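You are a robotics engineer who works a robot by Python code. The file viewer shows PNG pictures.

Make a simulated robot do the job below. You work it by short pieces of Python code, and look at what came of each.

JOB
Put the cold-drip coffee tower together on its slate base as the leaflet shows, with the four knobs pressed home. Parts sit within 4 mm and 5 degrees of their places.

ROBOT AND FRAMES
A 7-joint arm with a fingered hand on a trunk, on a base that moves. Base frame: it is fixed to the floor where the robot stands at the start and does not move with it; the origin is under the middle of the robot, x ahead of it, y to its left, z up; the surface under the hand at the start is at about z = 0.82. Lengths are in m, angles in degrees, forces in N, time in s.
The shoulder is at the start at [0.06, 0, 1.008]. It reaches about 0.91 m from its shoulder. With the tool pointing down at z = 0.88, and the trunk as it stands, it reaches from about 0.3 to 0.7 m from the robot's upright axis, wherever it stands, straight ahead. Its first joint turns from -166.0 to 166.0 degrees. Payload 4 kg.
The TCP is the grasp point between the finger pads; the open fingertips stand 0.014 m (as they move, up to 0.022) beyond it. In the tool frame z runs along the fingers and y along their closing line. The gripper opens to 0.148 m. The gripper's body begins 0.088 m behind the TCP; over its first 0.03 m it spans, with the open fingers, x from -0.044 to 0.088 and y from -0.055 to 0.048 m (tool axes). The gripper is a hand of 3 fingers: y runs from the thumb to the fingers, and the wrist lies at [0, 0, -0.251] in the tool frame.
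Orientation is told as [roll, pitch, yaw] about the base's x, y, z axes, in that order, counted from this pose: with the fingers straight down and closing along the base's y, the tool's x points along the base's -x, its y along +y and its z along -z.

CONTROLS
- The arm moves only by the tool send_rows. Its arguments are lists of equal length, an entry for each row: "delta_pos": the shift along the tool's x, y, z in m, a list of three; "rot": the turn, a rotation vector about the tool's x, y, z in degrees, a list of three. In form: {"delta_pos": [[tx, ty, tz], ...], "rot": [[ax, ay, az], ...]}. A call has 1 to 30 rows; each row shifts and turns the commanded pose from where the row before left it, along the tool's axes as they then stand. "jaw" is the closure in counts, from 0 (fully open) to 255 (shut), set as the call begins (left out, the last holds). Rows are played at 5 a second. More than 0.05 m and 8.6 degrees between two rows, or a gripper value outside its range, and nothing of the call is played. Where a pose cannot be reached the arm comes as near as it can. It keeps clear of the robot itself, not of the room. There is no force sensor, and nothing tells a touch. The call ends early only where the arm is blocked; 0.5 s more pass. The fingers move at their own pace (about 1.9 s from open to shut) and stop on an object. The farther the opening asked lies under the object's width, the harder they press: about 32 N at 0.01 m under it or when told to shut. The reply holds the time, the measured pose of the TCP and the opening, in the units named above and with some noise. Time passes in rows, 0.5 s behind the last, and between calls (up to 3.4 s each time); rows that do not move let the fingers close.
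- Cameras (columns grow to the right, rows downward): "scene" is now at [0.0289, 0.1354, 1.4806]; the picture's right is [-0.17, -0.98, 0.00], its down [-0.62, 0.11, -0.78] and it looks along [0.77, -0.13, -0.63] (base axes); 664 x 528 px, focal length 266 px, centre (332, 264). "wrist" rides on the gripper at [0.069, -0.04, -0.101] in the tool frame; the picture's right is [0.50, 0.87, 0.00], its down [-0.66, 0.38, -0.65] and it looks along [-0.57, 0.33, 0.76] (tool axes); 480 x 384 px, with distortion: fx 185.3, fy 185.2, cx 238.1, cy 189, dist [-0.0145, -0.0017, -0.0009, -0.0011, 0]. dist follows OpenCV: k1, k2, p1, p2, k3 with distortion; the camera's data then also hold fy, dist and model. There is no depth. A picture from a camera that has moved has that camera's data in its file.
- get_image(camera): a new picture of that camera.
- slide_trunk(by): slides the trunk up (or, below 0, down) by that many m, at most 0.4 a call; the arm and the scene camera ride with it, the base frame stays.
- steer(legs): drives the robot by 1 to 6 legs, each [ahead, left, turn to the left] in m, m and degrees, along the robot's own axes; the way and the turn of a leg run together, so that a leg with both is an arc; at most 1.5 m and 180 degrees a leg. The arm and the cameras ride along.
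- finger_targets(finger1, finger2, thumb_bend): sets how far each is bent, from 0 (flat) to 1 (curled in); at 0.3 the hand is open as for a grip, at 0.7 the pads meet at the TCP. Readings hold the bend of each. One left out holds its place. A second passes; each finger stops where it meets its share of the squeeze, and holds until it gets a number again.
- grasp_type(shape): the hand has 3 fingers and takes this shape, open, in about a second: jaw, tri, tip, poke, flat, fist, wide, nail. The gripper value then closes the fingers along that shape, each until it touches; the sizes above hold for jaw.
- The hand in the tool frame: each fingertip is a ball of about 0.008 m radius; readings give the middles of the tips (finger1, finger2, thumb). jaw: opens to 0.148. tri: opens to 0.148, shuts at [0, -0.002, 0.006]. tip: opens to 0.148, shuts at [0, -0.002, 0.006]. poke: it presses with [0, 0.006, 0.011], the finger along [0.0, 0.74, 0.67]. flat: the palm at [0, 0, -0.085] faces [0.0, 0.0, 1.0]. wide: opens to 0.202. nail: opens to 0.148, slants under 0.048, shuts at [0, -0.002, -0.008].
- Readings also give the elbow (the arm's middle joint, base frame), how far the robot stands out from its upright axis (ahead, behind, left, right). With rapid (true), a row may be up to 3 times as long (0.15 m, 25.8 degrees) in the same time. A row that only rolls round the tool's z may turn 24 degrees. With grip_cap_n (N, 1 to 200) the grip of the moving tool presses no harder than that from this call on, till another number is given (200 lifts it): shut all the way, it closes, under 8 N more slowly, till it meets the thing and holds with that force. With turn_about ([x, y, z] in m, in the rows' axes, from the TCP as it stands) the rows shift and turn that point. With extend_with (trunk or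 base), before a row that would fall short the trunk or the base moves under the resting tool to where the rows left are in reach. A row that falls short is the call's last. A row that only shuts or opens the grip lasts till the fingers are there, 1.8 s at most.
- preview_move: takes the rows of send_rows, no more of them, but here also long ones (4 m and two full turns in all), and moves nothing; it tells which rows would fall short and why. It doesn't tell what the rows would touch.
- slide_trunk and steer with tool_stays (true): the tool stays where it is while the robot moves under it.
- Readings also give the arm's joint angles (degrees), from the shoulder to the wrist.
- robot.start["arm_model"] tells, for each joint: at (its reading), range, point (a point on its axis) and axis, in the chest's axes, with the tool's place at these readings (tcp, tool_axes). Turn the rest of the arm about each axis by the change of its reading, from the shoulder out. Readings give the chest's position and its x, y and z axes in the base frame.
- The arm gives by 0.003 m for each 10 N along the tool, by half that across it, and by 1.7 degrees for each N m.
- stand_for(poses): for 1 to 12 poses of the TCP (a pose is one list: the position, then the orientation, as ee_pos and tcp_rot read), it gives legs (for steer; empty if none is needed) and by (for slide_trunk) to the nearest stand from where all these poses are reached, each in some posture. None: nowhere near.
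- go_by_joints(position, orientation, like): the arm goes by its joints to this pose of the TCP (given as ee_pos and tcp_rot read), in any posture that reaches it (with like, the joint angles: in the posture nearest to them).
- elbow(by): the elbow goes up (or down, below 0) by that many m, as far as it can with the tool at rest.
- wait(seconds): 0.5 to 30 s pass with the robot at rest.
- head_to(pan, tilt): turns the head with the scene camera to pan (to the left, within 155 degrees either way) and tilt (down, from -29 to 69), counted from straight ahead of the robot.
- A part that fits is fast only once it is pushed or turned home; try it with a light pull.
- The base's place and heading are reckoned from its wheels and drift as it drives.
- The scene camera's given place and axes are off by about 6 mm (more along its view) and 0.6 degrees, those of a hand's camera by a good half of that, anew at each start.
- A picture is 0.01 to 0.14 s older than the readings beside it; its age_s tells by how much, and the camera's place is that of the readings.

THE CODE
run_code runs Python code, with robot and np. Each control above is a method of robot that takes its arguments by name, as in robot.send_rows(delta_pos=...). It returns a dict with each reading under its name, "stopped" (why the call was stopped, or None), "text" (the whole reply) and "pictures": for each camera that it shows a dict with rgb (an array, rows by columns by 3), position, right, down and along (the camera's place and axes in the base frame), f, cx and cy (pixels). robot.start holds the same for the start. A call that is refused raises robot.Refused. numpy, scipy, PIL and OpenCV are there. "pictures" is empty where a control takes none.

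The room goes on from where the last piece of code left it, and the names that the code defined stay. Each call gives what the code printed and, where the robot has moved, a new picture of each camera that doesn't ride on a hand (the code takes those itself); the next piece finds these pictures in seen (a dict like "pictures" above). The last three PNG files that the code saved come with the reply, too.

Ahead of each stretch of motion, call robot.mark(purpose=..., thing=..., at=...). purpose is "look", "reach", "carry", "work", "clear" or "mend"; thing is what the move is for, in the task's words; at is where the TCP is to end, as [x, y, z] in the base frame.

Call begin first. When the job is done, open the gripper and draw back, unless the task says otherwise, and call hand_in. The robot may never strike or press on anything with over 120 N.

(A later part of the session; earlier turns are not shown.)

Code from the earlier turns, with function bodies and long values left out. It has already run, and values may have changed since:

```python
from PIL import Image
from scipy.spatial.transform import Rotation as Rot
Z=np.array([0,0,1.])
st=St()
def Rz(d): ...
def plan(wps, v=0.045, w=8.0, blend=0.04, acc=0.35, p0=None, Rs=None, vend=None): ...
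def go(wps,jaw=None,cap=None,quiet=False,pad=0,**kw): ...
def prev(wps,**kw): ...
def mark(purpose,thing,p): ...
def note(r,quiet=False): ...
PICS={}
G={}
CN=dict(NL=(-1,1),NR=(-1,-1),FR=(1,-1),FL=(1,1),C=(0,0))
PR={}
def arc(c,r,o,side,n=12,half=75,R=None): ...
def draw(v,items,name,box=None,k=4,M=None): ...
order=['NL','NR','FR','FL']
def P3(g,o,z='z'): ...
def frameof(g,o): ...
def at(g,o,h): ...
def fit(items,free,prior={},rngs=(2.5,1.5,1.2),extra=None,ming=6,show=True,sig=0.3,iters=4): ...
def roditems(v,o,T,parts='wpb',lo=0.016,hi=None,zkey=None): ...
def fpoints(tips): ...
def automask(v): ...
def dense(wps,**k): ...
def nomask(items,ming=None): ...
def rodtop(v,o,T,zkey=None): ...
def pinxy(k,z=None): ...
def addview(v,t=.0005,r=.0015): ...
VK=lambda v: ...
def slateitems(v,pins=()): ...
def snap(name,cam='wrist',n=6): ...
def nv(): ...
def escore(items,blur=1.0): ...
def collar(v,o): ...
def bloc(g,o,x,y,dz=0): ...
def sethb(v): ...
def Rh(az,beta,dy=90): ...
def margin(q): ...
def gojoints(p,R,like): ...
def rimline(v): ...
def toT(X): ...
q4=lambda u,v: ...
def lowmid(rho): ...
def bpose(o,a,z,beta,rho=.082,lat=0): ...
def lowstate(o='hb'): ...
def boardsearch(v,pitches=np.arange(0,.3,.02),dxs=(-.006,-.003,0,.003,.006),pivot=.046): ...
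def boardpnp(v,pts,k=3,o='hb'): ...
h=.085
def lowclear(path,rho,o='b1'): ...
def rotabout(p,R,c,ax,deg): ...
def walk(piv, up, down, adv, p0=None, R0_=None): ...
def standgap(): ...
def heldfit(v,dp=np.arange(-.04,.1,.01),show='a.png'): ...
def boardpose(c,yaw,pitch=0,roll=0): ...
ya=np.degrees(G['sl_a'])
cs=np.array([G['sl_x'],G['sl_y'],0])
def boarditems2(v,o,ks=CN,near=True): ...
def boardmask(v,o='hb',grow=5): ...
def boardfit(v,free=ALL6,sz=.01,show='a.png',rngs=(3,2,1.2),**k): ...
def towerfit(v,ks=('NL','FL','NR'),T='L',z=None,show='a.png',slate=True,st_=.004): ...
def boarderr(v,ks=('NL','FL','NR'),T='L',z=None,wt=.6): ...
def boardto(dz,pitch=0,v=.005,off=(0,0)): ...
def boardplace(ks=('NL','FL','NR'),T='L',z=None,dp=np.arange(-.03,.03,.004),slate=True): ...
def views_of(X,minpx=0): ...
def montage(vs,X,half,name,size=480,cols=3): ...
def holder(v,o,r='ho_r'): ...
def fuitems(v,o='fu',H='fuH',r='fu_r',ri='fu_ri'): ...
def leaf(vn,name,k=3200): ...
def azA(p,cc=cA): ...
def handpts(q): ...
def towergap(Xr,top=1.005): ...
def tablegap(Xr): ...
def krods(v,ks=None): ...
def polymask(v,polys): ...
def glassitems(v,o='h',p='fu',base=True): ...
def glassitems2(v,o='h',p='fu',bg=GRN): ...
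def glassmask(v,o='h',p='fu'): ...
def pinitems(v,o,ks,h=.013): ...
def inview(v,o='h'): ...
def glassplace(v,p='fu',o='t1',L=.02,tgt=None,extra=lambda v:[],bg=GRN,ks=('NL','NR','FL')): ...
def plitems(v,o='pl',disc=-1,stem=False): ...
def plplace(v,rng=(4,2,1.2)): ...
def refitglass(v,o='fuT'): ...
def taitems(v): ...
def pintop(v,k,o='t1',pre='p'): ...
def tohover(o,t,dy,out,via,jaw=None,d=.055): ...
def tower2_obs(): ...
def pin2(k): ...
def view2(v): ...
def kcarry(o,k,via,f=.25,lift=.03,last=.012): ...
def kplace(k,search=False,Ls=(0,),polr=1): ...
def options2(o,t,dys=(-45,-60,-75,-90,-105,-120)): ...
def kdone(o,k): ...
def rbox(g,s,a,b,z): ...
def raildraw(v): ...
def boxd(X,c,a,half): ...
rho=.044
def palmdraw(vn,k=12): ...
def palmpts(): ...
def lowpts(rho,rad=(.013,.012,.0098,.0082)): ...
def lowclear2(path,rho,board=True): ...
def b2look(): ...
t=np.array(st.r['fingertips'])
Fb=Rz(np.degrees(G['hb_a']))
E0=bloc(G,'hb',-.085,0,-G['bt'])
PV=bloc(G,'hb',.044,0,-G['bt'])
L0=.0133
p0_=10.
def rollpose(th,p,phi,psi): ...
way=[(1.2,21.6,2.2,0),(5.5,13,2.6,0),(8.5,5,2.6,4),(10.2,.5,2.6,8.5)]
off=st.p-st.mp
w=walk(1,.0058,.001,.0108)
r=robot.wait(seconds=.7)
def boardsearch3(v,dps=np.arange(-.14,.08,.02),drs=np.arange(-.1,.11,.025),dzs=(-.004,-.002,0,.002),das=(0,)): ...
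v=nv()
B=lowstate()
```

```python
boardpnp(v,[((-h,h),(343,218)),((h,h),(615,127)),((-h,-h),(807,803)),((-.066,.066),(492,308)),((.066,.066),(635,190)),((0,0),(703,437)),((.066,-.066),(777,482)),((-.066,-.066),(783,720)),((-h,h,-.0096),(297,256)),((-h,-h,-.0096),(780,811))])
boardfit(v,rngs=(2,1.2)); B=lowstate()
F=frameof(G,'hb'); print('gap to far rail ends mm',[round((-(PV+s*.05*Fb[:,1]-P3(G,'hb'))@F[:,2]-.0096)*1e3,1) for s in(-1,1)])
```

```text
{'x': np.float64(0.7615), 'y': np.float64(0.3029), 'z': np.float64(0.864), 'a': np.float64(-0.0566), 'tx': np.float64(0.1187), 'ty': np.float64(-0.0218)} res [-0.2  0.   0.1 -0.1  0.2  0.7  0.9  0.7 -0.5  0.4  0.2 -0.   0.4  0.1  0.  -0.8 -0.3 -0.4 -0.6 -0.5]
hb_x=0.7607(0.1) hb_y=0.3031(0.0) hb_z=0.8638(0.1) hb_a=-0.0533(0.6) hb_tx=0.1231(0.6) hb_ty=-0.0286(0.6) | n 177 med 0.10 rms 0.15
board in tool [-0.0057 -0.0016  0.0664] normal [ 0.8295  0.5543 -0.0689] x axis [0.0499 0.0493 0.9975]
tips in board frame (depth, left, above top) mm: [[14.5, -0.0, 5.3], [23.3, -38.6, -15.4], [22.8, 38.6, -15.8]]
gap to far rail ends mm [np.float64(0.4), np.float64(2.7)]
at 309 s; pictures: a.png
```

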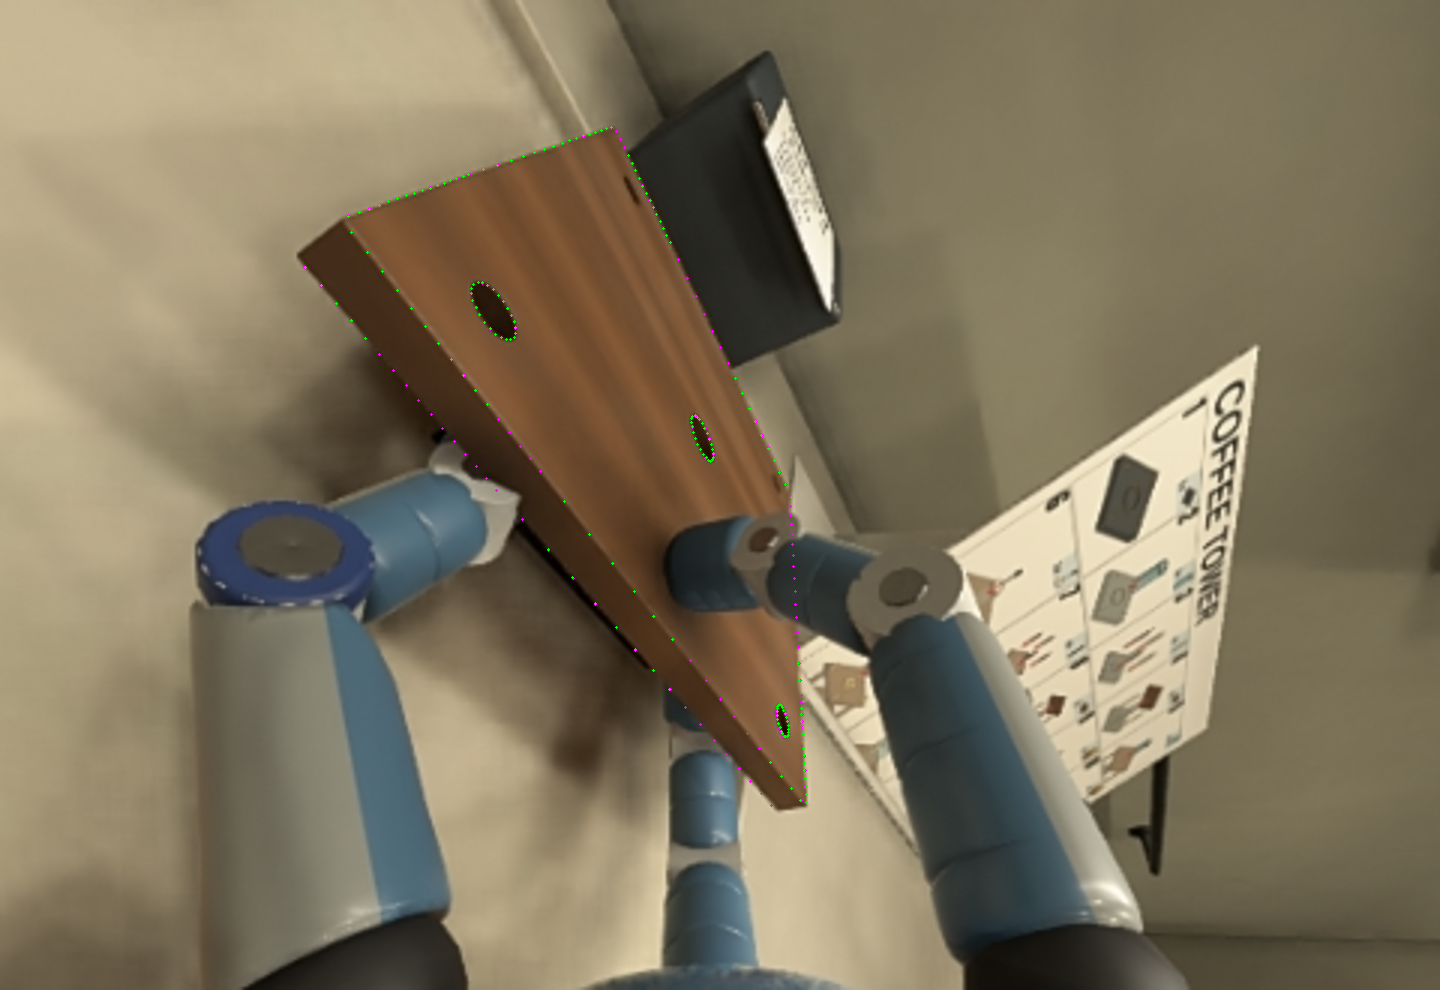

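```python
for k in order: p=pin2(k); G.update({'u'+k+'_x':p[0],'u'+k+'_y':p[1],'u'+k+'_z':.9912,'u'+k+'_tx':0.,'u'+k+'_ty':0.})
def uitems(v,k,scene=False):
    o='u'+k; it=roditems(v,o,'K','w',lo=.02)
    if scene: return it+nomask(roditems(v,o,'K','p'),3)
    return it+rodtop(v,o,'K')[:3]+collar(v,o)
for k in order: print(k,[x for x in views_of(at(G,'u'+k,'Kh'))[:14] if 96<int(x[0][1:])<116])
PICS['S_a9']['mask']=np.zeros((528,664),bool)
for s_ in('S_a9','S_a7'):
    PICS[s_]['mask']=np.zeros((528,664),bool); addview(s_,.002,.002); fit(boarditems2(s_,'t1',ks=())+slateitems(s_),VK(s_),PR,rngs=(2,1.2),show=VK(s_)[:3])
PICS['S_c2']['mask'][:]=False
its=sum([uitems(s_,k,True) for k in order for s_ in('S_a9','S_c2')],[])+sum([uitems('S_a7',k,True) for k in('FL','FR','NR')],[])
for v_ in('W112','W113','W114'): its+=uitems(v_,'FL')
for v_ in('W106','W107','W108'): its+=uitems(v_,'FR')
pr={}
for k in order: o='u'+k; pr.update({o+'_x':(G[o+'_x'],.0005),o+'_y':(G[o+'_y'],.0005),o+'_z':(.9912,.0006),o+'_tx':(0,.007),o+'_ty':(0,.007)})
M=fit(its,list(pr),pr,rngs=(2,1.5,1.2),ming=4)
for k in order: print(k,np.round((at(G,'u'+k,'Kt')-np.r_[pinxy(k)[:2],.9905+G['Kt']])*1e3,1))
ims=[Image.fromarray(draw(v_,its,None,M=M)).resize((700,700)) for v_ in('S_a9','S_c2','W113','W107')]
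Image.fromarray(np.vstack([np.hstack(ims[:2]),np.hstack(ims[2:])])).save('a.png')
```

```text
NL [('W114', 0.123, [238.0, 192.0], 50), ('W113', 0.135, [236.0, 176.0], 55), ('W112', 0.143, [234.0, 175.0], 54), ('W102', 0.175, [35.0, 205.0], 30), ('W101', 0.185, [54.0, 185.0], 35), ('W100', 0.187, [59.0, 182.0], 37)]
NR [('W108', 0.125, [241.0, 195.0], 46), ('W107', 0.139, [238.0, 178.0], 51), ('W106', 0.142, [239.0, 177.0], 52)]
FR [('W108', 0.164, [465.0, 136.0], 33), ('W107', 0.174, [438.0, 121.0], 38), ('W106', 0.177, [432.0, 121.0], 39)]
FL [('W102', 0.125, [240.0, 192.0], 45), ('W101', 0.139, [239.0, 174.0], 50), ('W100', 0.142, [239.0, 172.0], 52), ('W114', 0.17, [455.0, 170.0], 33), ('W113', 0.178, [433.0, 155.0], 38), ('W112', 0.183, [419.0, 154.0], 39)]
S_a9_tx=-0.0014(1.0) S_a9_ty=0.0012(0.9) S_a9_tz=0.0012(0.9) | n 189 med 0.14 rms 0.23
S_a7_tx=-0.0009(1.0) S_a7_ty=0.0013(0.9) S_a7_tz=0.0012(0.9) | n 195 med 0.13 rms 0.23
uNL_x=0.4843(0.3) uNL_y=-0.0547(0.3) uNL_z=0.9912(0.6) uNL_tx=-0.0019(4.0) uNL_ty=-0.0008(4.2) uNR_x=0.4525(0.3) uNR_y=-0.1831(0.3) uNR_z=0.9912(0.6) uNR_tx=0.0069(3.5) uNR_ty=-0.0041(4.4) uFR_x=0.5807(0.1) uFR_y=-0.2137(0.1) uFR_z=0.9914(0.2) uFR_tx=0.0020(1.2) uFR_ty=0.0000(1.4) uFL_x=0.6133(0.1) uFL_y=-0.0854(0.1) uFL_z=0.9912(0.2) uFL_tx=0.0061(1.3) uFL_ty=-0.0024(1.4) | n 756 med 0.11 rms 0.22
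NL [ 0.4 -0.7  0.7]
NR [ 1.  -1.2  0.7]
FR [ 0.4 -0.1  0.9]
FL [ 2.1 -0.3  0.7]
at 309 s; pictures: a.png
```

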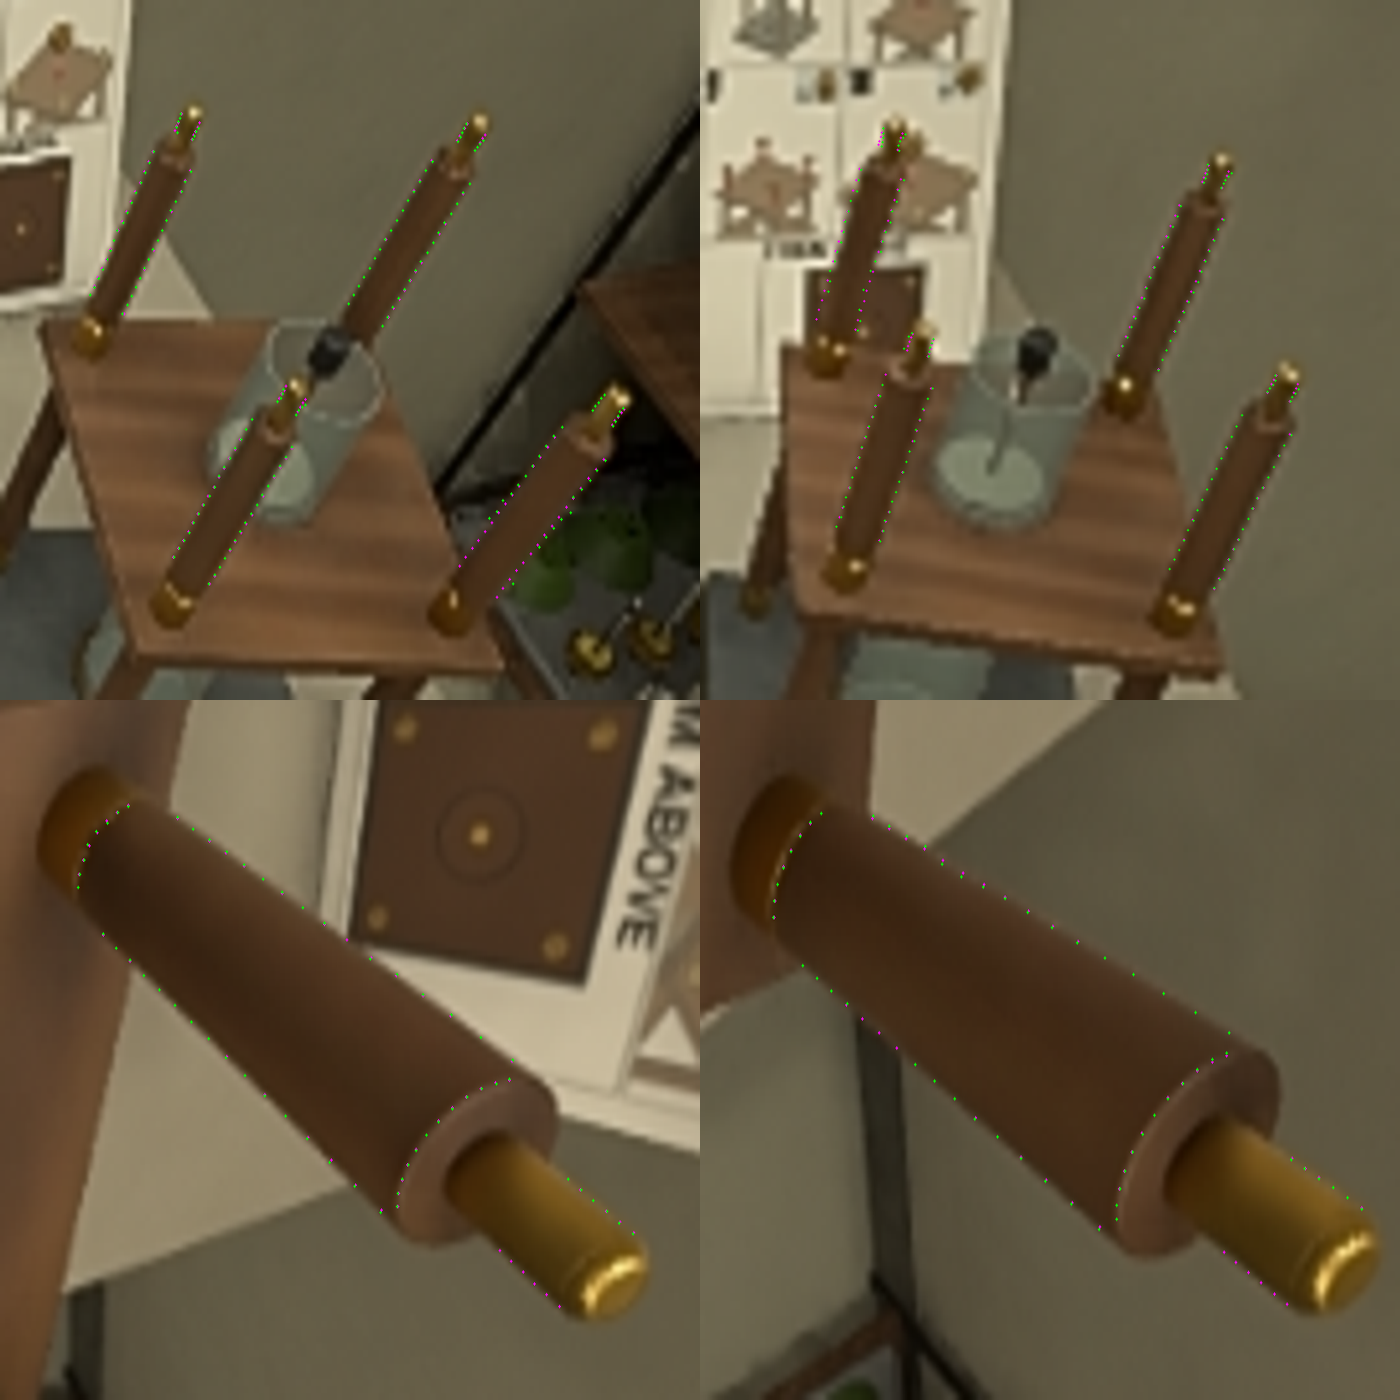

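```python
import inspect
print(st.p, st.mp, st.hp, st.ha, st.hx)
v=nv(); snap(v); print(v)
from PIL import Image
Image.fromarray(PICS[v]['rgb']).resize((1440,1152),Image.LANCZOS).save('a.png')
print({k:round(float(G[k]),4) for k in G if k.startswith(('uNL','uNR','uFL','uFR','t1_','hb_'))})
```

```text
[0.6968 0.3076 0.8827] [0.6967 0.3073 0.8821] [-0.0057 -0.0016  0.0664] [ 0.8295  0.5543 -0.0689] [0.0499 0.0493 0.9975]
W122
{'hb_x': 0.7607, 'hb_y': 0.3031, 'hb_z': 0.8638, 'hb_a': -0.0533, 'hb_tx': 0.1231, 'hb_ty': -0.0286, 't1_x': 0.5321, 't1_y': -0.1339, 't1_z': 0.9905, 't1_a': -0.2391, 't1_tx': 0.0, 't1_ty': 0.0, 'uNL_x': 0.4843, 'uNL_y': -0.0547, 'uNL_z': 0.9912, 'uNL_tx': -0.0019, 'uNL_ty': -0.0008, 'uNR_x': 0.4525, 'uNR_y': -0.1831, 'uNR_z': 0.9912, 'uNR_tx': 0.0069, 'uNR_ty': -0.0041, 'uFR_x': 0.5807, 'uFR_y': -0.2137, 'uFR_z': 0.9914, 'uFR_tx': 0.002, 'uFR_ty': 0.0, 'uFL_x': 0.6133, 'uFL_y': -0.0854, 'uFL_z': 0.9912, 'uFL_tx': 0.0061, 'uFL_ty': -0.0024}
at 309 s; pictures: a.png
```

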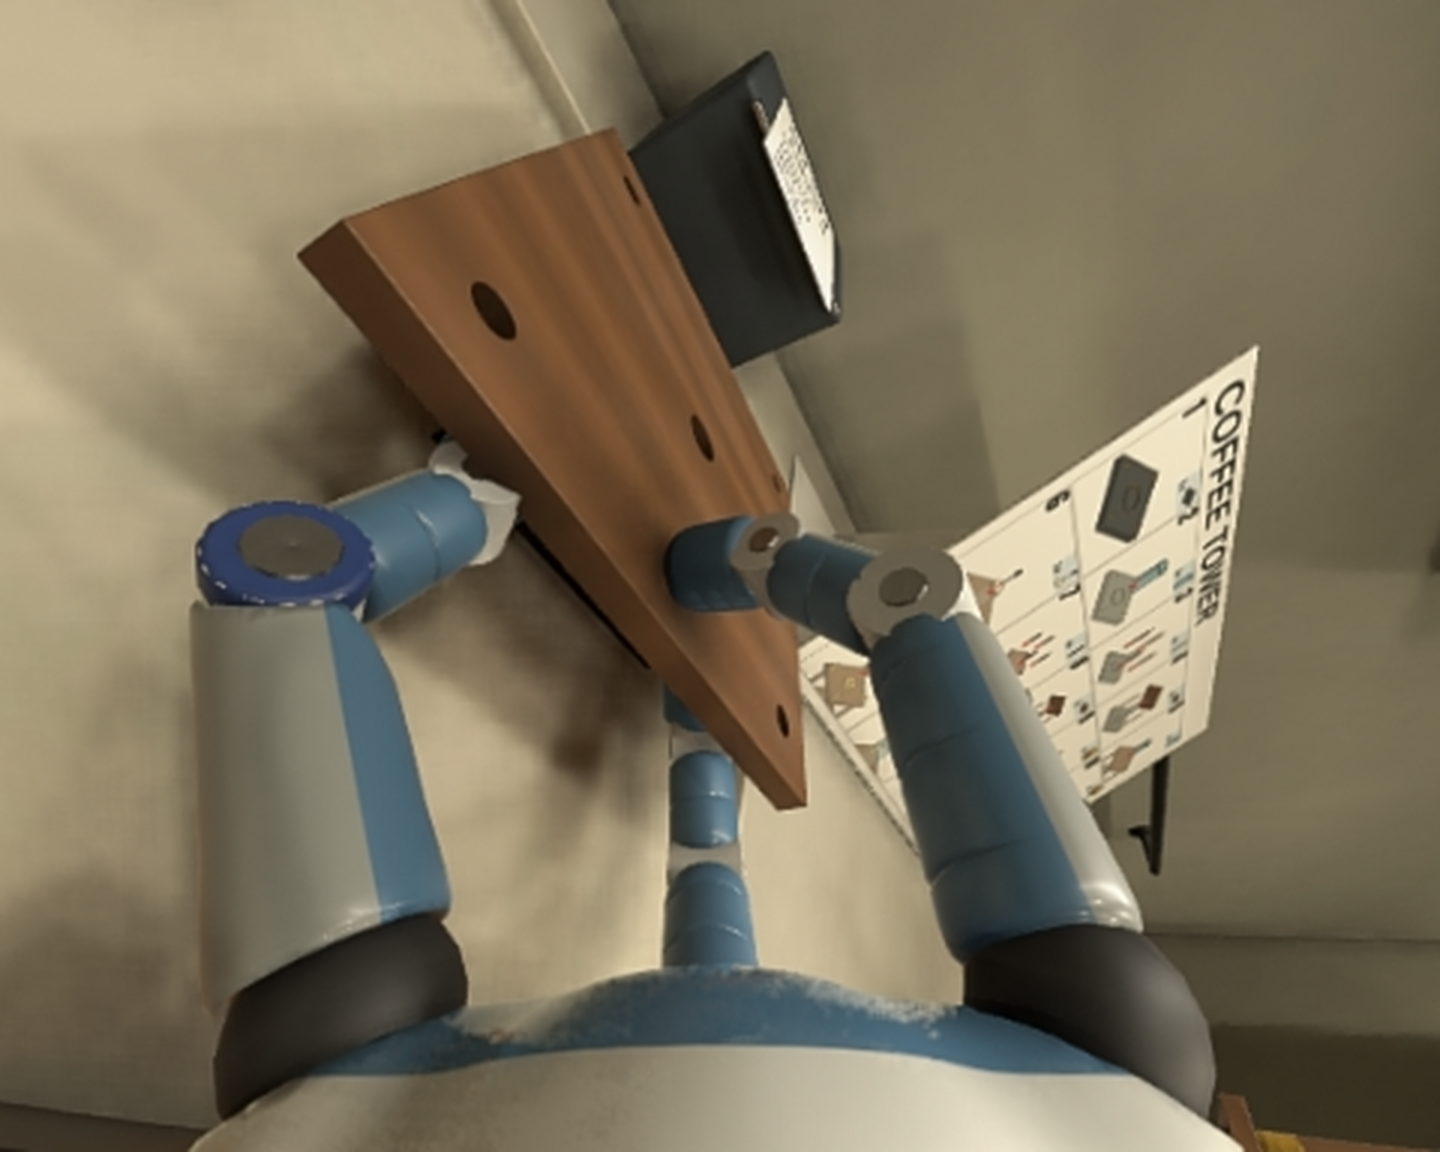

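```python
sethb(v); a=G['hb_a']; l=np.array([-np.sin(a),np.cos(a),0])
p1,R1=rotabout(st.p,st.R,st.p,l,-10)
p1=p1+np.array([-.012,-.002,.035])
Fn=R1@np.c_[st.hx,np.cross(st.ha,st.hx),st.ha]; print('normal after',Fn[:,2])
print(prev([(p1,R1,.012)]))
mark('carry','second board',[.467,-.118,1.13])
go([(p1,R1,.012)],w=3,acc=.34)
v=nv(); snap(v); sethb(v); print(v,{k:round(float(G[k]),4) for k in G if k.startswith('hb_')})
boardsearch3(v,dps=np.arange(-.02,.2,.02),drs=np.arange(-.05,.051,.025)); it,M=boardfit(v); lowstate()
```

```text
normal after [-0.0555 -0.0187  0.9983]
5 rows: every row is in reach
fingertips at the last pose, as now bent (base frame): [[0.749, 0.033, 0.913], [0.742, -0.006, 0.892], [0.774, 0.064, 0.894]]
{'stopped': None, 'text': 'every row is in reach\nfingertips at the last pose, as now bent (base frame): [[0.749, 0.033, 0.913], [0.742, -0.006, 0.892], [0.774, 0.064, 0.894]]', 'every row is in reach': '', 'fingertips at the last pose, as now bent (base frame)': [[0.749, 0.033, 0.913], [0.742, -0.006, 0.892], [0.774, 0.064, 0.894]], 'pictures': {}}
t 311.0 tcp [0.684  0.3066 0.9182] err mm [-0.8  1.1  0.5] deg [0.17 0.3  0.06] w 0.0295 J [-20.6, 82.6, -9.3, 60.5, 28.2, -51.6, 49.6] chest z 1.1485  
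W123 {'hb_x': 0.7503, 'hb_y': 0.3018, 'hb_z': 0.9114, 'hb_a': -0.0578, 'hb_tx': -0.0504, 'hb_ty': -0.0225}
hb_x=0.7508(0.1) hb_y=0.3019(0.0) hb_z=0.9094(0.0) hb_a=-0.0557(0.7) hb_tx=-0.0263(0.7) hb_ty=-0.0260(0.6) | n 170 med 0.12 rms 0.19
board in tool [-0.0074 -0.0027  0.0669] normal [ 0.8293  0.5571 -0.0447] x axis [0.0306 0.0346 0.9989]
tips in board frame (depth, left, above top) mm: [[14.0, 0.0, 5.6], [21.9, -38.0, -15.6], [23.3, 39.3, -15.3]]
at 311 s; pictures: scene, a.png
```

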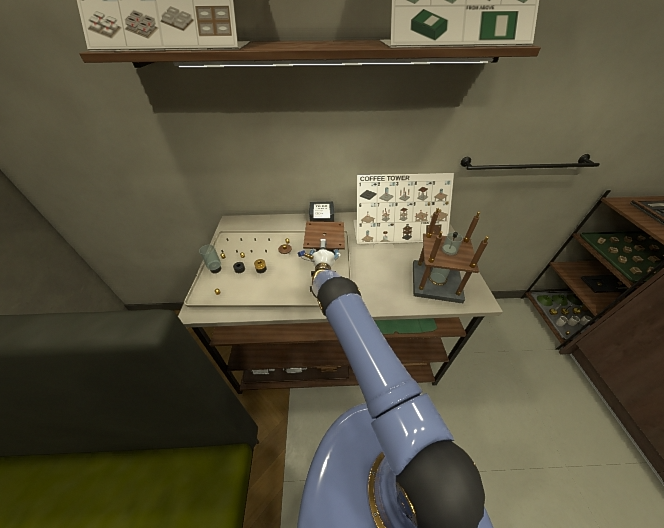

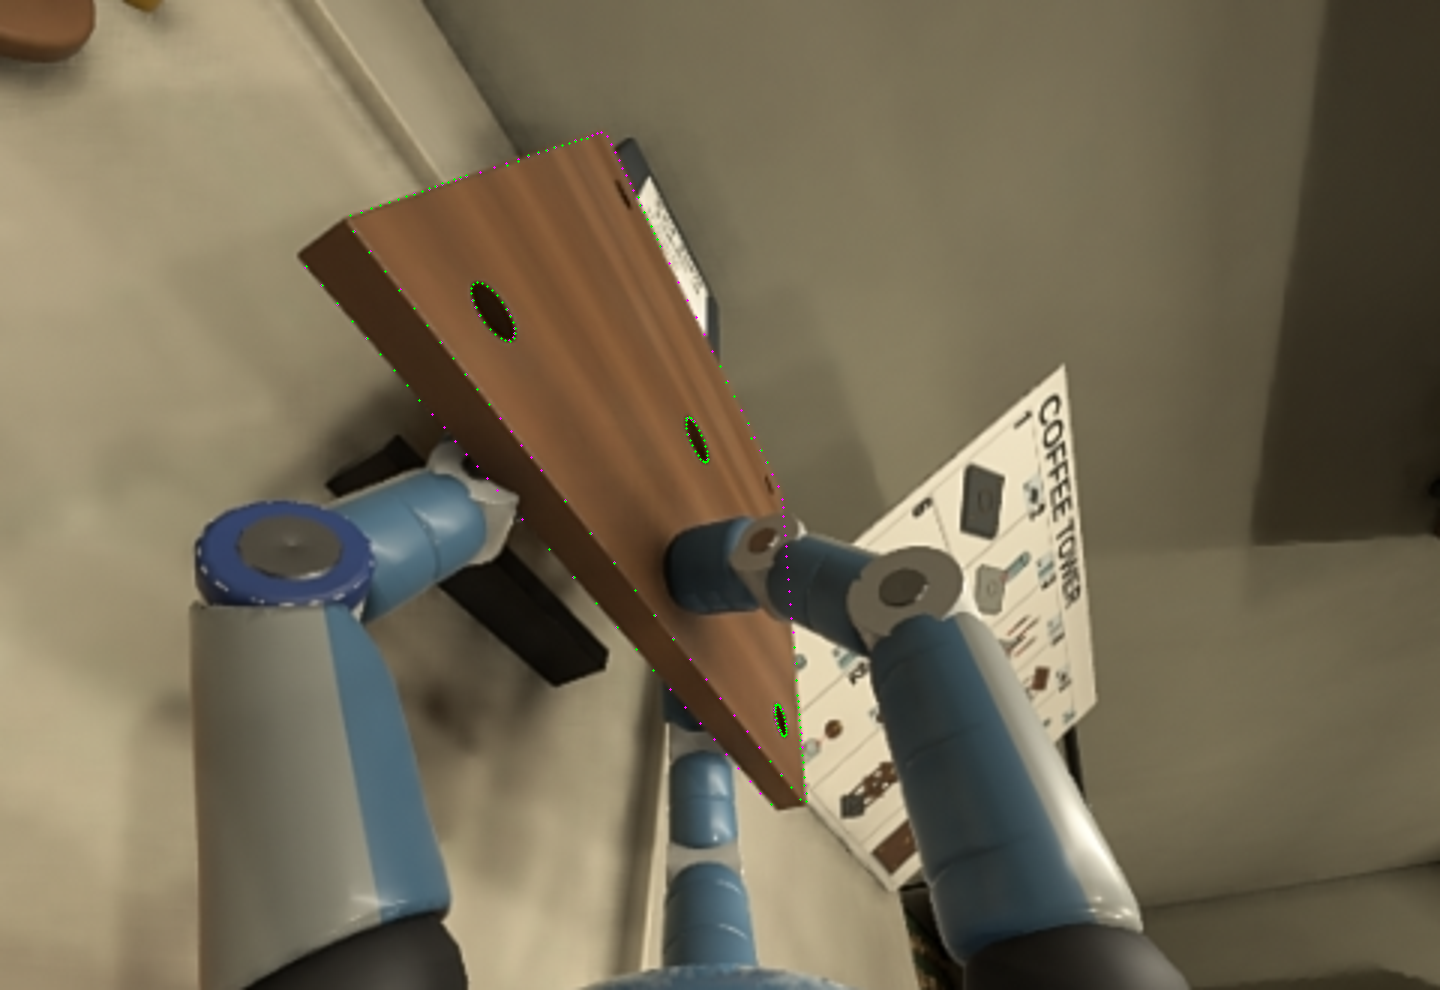

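```python
def wpB(c,yaw,pitch=-1.5,v=.035):
    p,R=boardpose(c,yaw,pitch); return (p,R,v)
tgt=cs[:2]+np.array([.001,-.0005])
wps=[wpB([.69,.29,.975],-4,-2.5),wpB([.57,.16,1.16],-8,-2.5),wpB([.51,-.05,1.178],-12,-2),wpB([tgt[0],tgt[1],1.147],ya,-1.5,.025)]
path=plan(wps,blend=.06,acc=.25,w=5); print(len(path))
tips=np.array(st.r['fingertips']); FP=np.array(fpoints(tips))
rods=np.array([np.r_[pinxy(k)[:2],z] for k in order for z in np.arange(1.0,1.114,.004)])
for p,R in path:
    X=p+FP[:,:3]@R.T; d=np.linalg.norm(X[:,None]-rods[None],axis=2)-FP[:,3][:,None]-.006
    c=p+R@st.hp; print(np.round(c,3),'finger-rod gap %.0f'%(d.min()*1e3),'lowest finger z %.3f'%(X[:,2]-FP[:,3]).min())
r_=prev(wps,blend=.06,acc=.25,w=5)
```

```text
23
[0.746 0.3   0.915] finger-rod gap 330 lowest finger z 0.875
[0.734 0.298 0.928] finger-rod gap 322 lowest finger z 0.887
[0.716 0.295 0.947] finger-rod gap 308 lowest finger z 0.905
[0.693 0.286 0.975] finger-rod gap 287 lowest finger z 0.932
[0.676 0.273 0.998] finger-rod gap 268 lowest finger z 0.955
[0.66  0.257 1.022] finger-rod gap 249 lowest finger z 0.979
[0.643 0.239 1.047] finger-rod gap 230 lowest finger z 1.004
[0.627 0.222 1.072] finger-rod gap 211 lowest finger z 1.029
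[0.611 0.204 1.097] finger-rod gap 193 lowest finger z 1.054
[0.595 0.187 1.122] finger-rod gap 177 lowest finger z 1.079
[0.58  0.166 1.142] finger-rod gap 159 lowest finger z 1.099
[0.567 0.14  1.156] finger-rod gap 139 lowest finger z 1.113
[0.556 0.11  1.164] finger-rod gap 116 lowest finger z 1.121
[0.546 0.077 1.167] finger-rod gap 91 lowest finger z 1.124
[0.537 0.043 1.17 ] finger-rod gap 66 lowest finger z 1.127
[0.527 0.01  1.173] finger-rod gap 47 lowest finger z 1.131
[ 0.52  -0.022  1.174] finger-rod gap 42 lowest finger z 1.132
[ 0.516 -0.051  1.173] finger-rod gap 47 lowest finger z 1.131
[ 0.518 -0.077  1.167] finger-rod gap 34 lowest finger z 1.126
[ 0.524 -0.1    1.16 ] finger-rod gap 16 lowest finger z 1.118
[ 0.528 -0.117  1.153] finger-rod gap 10 lowest finger z 1.112
[ 0.532 -0.129  1.149] finger-rod gap 11 lowest finger z 1.108
[ 0.533 -0.134  1.147] finger-rod gap 12 lowest finger z 1.106
23 rows: every row is in reach
fingertips at the last pose, as now bent (base frame): [[0.394, -0.282, 1.152], [0.379, -0.318, 1.13], [0.424, -0.255, 1.13]]
at 311 s; pictures: scene
```

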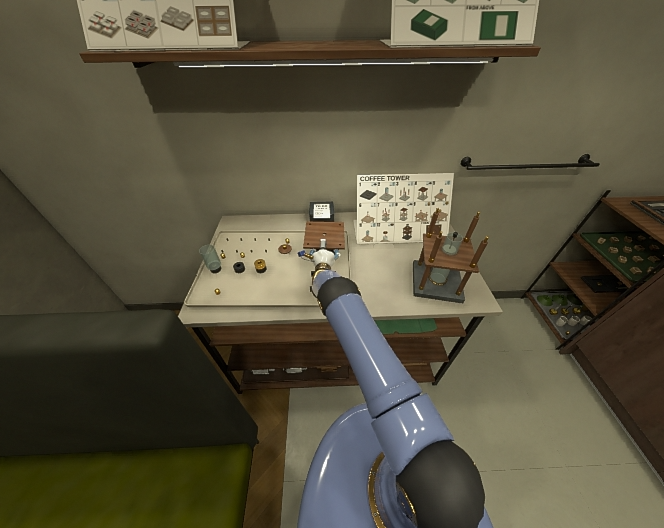

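```python
wps=[wpB([.69,.29,.975],-4,-2.5),wpB([.57,.16,1.16],-8,-2.5),wpB([.515,-.085,1.176],-12.5,-2),wpB([tgt[0],tgt[1],1.147],ya,-1.5,.025)]
go(wps,blend=.06,acc=.25,w=5)
v=nv(); snap(v); sethb(v); print(v,{k:round(float(G[k]),4) for k in G if k.startswith('hb_')})
boardsearch3(v,dps=np.arange(-.02,.12,.01),drs=np.arange(-.02,.021,.01),dzs=(-.001,0,.001)); it,M=boardfit(v); lowstate()
Image.fromarray(PICS[v]['rgb']).resize((1440,1152),Image.LANCZOS).save('b.png')
```

```text
t 316.0 tcp [ 0.4695 -0.1175  1.155 ] err mm [ 0.9  0.1 -0.9] deg [-0.25  0.12  0.39] w 0.03 J [9.6, 34.4, -29.7, 118.7, -23.0, -66.5, 82.5] chest z 1.1483  
W124 {'hb_x': 0.5332, 'hb_y': -0.135, 'hb_z': 1.1458, 'hb_a': -0.2336, 'hb_tx': -0.0241, 'hb_ty': 0.0097}
hb_x=0.5331(0.1) hb_y=-0.1345(0.0) hb_z=1.1454(0.0) hb_a=-0.2246(0.6) hb_tx=-0.0211(0.5) hb_ty=0.0058(0.6) | n 185 med 0.12 rms 0.19
board in tool [-0.0075 -0.0033  0.0667] normal [ 0.8276  0.5598 -0.041 ] x axis [0.0325 0.0251 0.9992]
tips in board frame (depth, left, above top) mm: [[13.2, 0.3, 5.7], [21.8, -37.9, -15.3], [23.9, 39.4, -15.2]]
at 316 s; pictures: scene, a.png, b.png
```

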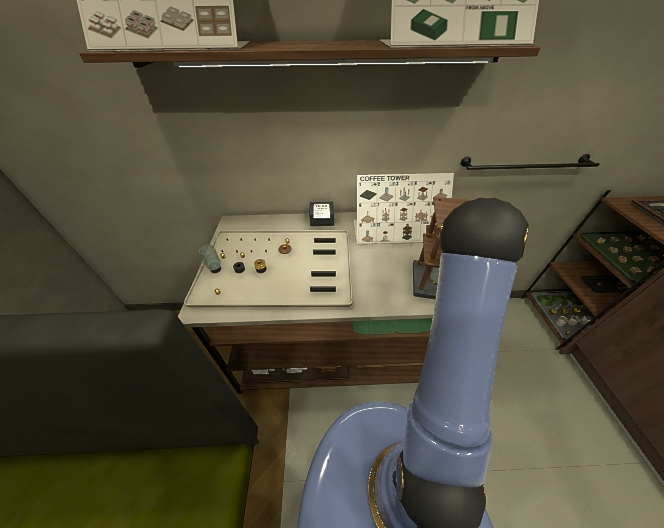

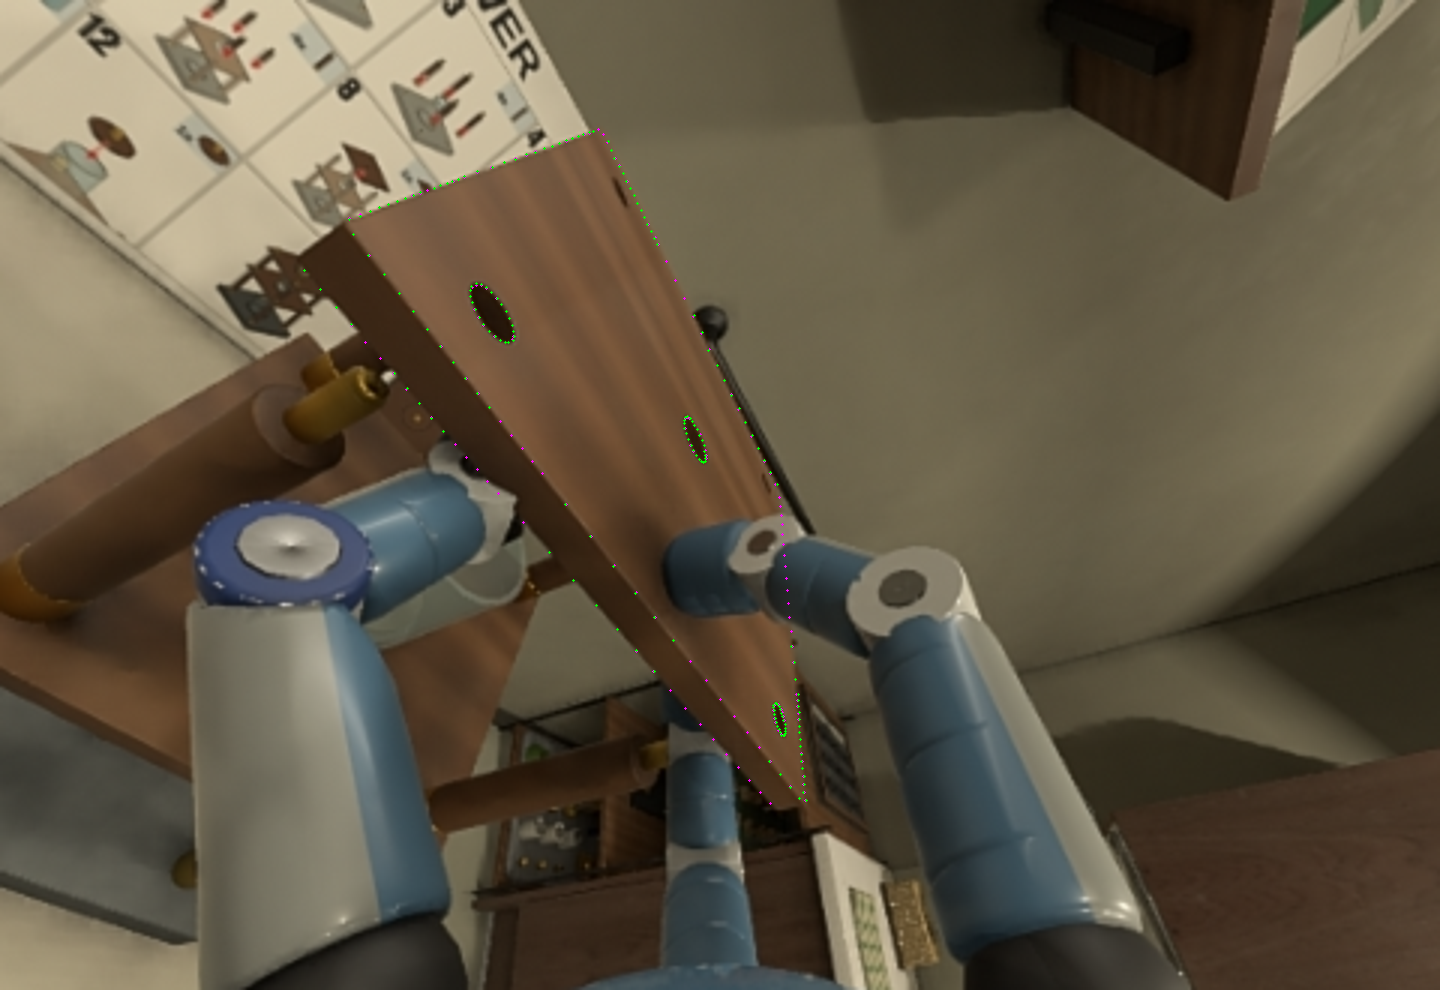

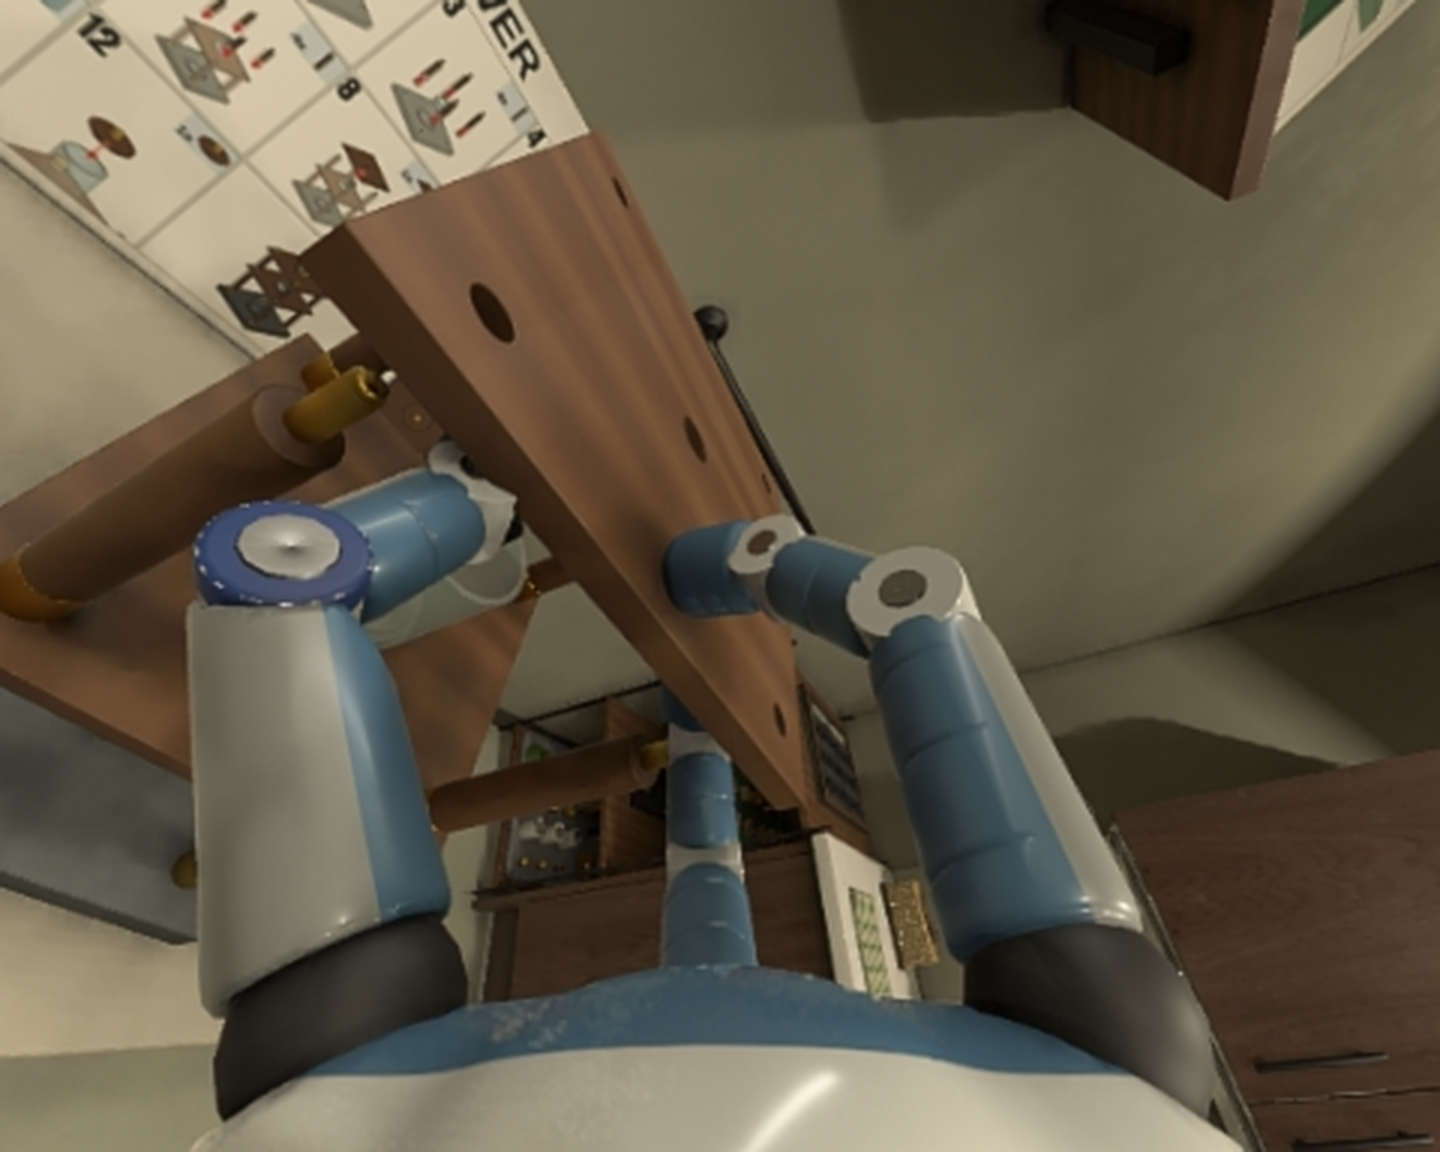

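```python
def towerfit2(v,ks=('NL','NR','FL'),show='a.png',st_=.004,rngs=(6,4,2,1.3),box=(0,90,270,310)):
    P=PICS[v]; automask(v); m0=P['mask'].copy(); P['mask']=m0|boardmask(v); its=[]; pr={}; fr=[]
    for k in order:
        o='q'+k
        for a in('x','y','z','tx','ty'): G[o+'_'+a]=G['u'+k+'_'+a]
    for k in ks:
        o='q'+k; fr+=[o+'_tx',o+'_ty',o+'_z']; pr.update({o+'_tx':(G[o+'_tx'],st_),o+'_ty':(G[o+'_ty'],st_),o+'_z':(G[o+'_z'],.0006)})
        its+=roditems(v,o,'K','w',lo=.02)
        if k!='FL': its+=roditems(v,o,'K','p')
        if k=='NL': its+=[(v,lambda g,c,o=o:arc(at(g,o,'Kh'),g['rr'],c,'far',10,80,frameof(g,o)))]+collar(v,o)+[(v,lambda g,c,o=o:arc(at(g,o,'Kh'),g['sr'],c,'near',10,60,frameof(g,o)))]
    its+=boarditems2(v,'t1',ks=())
    addview(v,.003,.005); pr.update(PR)
    M=fit(its,VK(v)+fr,pr,rngs=rngs,ming=4); P['mask']=m0
    if show: draw(v,its,show,box,5,M)
def boarderr2(v,wt=1.):
    P=PICS[v]; D=Rot.from_rotvec([G[v+'_r'+a] for a in 'xyz']).as_matrix(); c=P['tcp']+D@(P3(G,'hb')-P['tcp'])+[G[v+'_t'+a] for a in 'xyz']
    F=D@frameof(G,'hb')@Rz(np.degrees(G['hb_a'])); st.bc,st.bF=c,F; tops={}
    for k in order:
        tops[k]=at(G,'q'+k,'Kt')
        hole=c+F@[CN[k][0]*.066,CN[k][1]*.066,-G['bt']]; print(k,'pin top - hole bottom mm',np.round((tops[k]-hole)*1e3,1))
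    A=np.array([tops[k] for k in order]); m=A.mean(0); B=np.array([[CN[k][0],CN[k][1]] for k in order]); d=(A-m)[:,:2]
    yaw=np.degrees(np.arctan2((B[:,0]*d[:,1]-B[:,1]*d[:,0]).sum(),(B*d).sum())); st.tg=(m,yaw)
    print('board',c,'yaw %.2f'%np.degrees(np.arctan2(F[1,0],F[0,0])),'pitch down %.2f roll %.2f'%(-np.degrees(F[2,0]),np.degrees(F[2,1])),'| pins',m,'yaw %.2f'%yaw)
towerfit2(v); boarderr2(v)
```

```text
W124_tx=0.0008(0.2) W124_ty=0.0012(0.3) W124_tz=0.0002(0.3) W124_rx=-0.0007(1.8) W124_ry=-0.0010(1.7) W124_rz=-0.0003(1.0) qNL_tx=-0.0012(2.7) qNL_ty=0.0056(2.2) qNL_z=0.9909(0.4) qNR_tx=0.0016(2.3) qNR_ty=-0.0063(3.7) qNR_z=0.9912(0.6) qFL_tx=0.0061(4.0) qFL_ty=-0.0024(4.0) qFL_z=0.9912(0.6) | n 123 med 0.12 rms 0.37
NL pin top - hole bottom mm [ -0.4   0.4 -21.4]
NR pin top - hole bottom mm [ -2.3  -0.8 -21.3]
FR pin top - hole bottom mm [ -2.7  -1.3 -24.1]
FL pin top - hole bottom mm [  0.9  -1.9 -24.1]
board [ 0.5339 -0.1334  1.1457] yaw -12.89 pitch down -1.32 roll -0.08 | pins [ 0.533  -0.1343  1.1134] yaw -13.71
at 316 s; pictures: a.png
```

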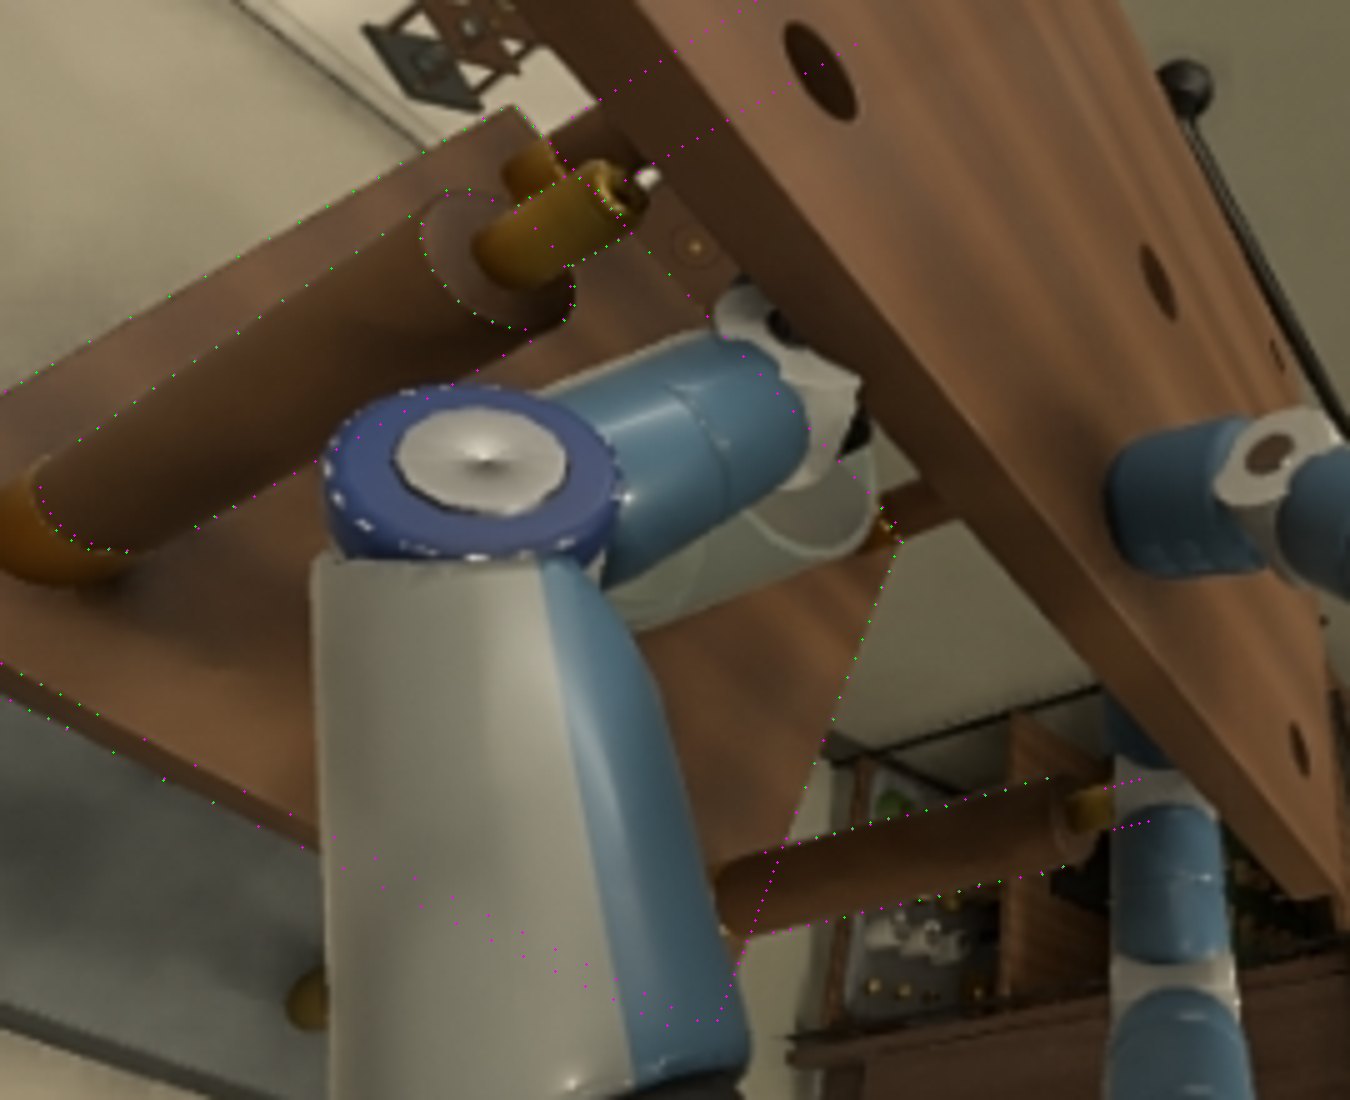

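```python
go([boardto(.005,0,v=.006)],w=1.5,acc=.34)
def boardplace2(dp=np.arange(-.03,.03,.004),ks=('NL','NR','FL')):
    v=nv(); snap(v); sethb(v); automask(v)
    g0={k:G[k] for k in G if k.startswith('hb_')}; it=boarditems2(v,'hb'); best=None; a=G['hb_a']; e=np.array([np.cos(a),np.sin(a),0])
    for pt in dp:
        G.update(g0); X=P3(G,'hb')-Z*(.07*pt); G.update(hb_z=X[2],hb_tx=g0['hb_tx']+pt*e[0],hb_ty=g0['hb_ty']+pt*e[1]); s=escore(it,1.5)
        if best is None or s>best[0]: best=(s,{k:G[k] for k in g0})
    G.update(best[1]); it,M=boardfit(v,show=None,rngs=(2,1.5,1.2)); draw(v,it,'b.png',(90,30,290,290),5,M); lowstate(); towerfit2(v,ks); boarderr2(v); return v
v=boardplace2()
```

```text
t 317.4 tcp [ 0.4675 -0.1164  1.1383] err mm [-0.6  1.2 -1.4] deg [0.01 0.01 0.12] w 0.0301 J [9.3, 35.4, -29.2, 119.1, -21.4, -65.9, 81.8] chest z 1.1483  
hb_x=0.5319(0.1) hb_y=-0.1341(0.0) hb_z=1.1272(0.0) hb_a=-0.2421(0.6) hb_tx=0.0037(0.5) hb_ty=-0.0052(0.6) | n 185 med 0.09 rms 0.18
board in tool [-0.0077 -0.0035  0.0667] normal [ 0.8275  0.5603 -0.0374] x axis [0.03   0.0223 0.9993]
tips in board frame (depth, left, above top) mm: [[13.2, 0.3, 5.7], [21.9, -37.9, -15.2], [24.0, 39.4, -15.2]]
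W125_tx=0.0008(0.3) W125_ty=0.0002(0.3) W125_tz=0.0016(0.3) W125_rx=-0.0041(2.0) W125_ry=-0.0028(2.5) W125_rz=0.0001(1.0) qNL_tx=0.0009(3.1) qNL_ty=0.0061(2.5) qNL_z=0.9900(0.3) qNR_tx=0.0014(2.9) qNR_ty=-0.0060(3.8) qNR_z=0.9912(0.6) qFL_tx=0.0061(4.0) qFL_ty=-0.0024(4.0) qFL_z=0.9912(0.6) | n 107 med 0.10 rms 0.31
NL pin top - hole bottom mm [-0.1  0.1 -7.4]
NR pin top - hole bottom mm [-0.1 -1.6 -6.1]
FR pin top - hole bottom mm [ 0.   0.1 -5.8]
FL pin top - hole bottom mm [ 1.4  0.  -6.1]
board [ 0.5327 -0.134   1.1291] yaw -13.87 pitch down 0.07 roll 0.05 | pins [ 0.533  -0.1343  1.1132] yaw -13.75
at 317 s; pictures: scene, b.png, a.png
```

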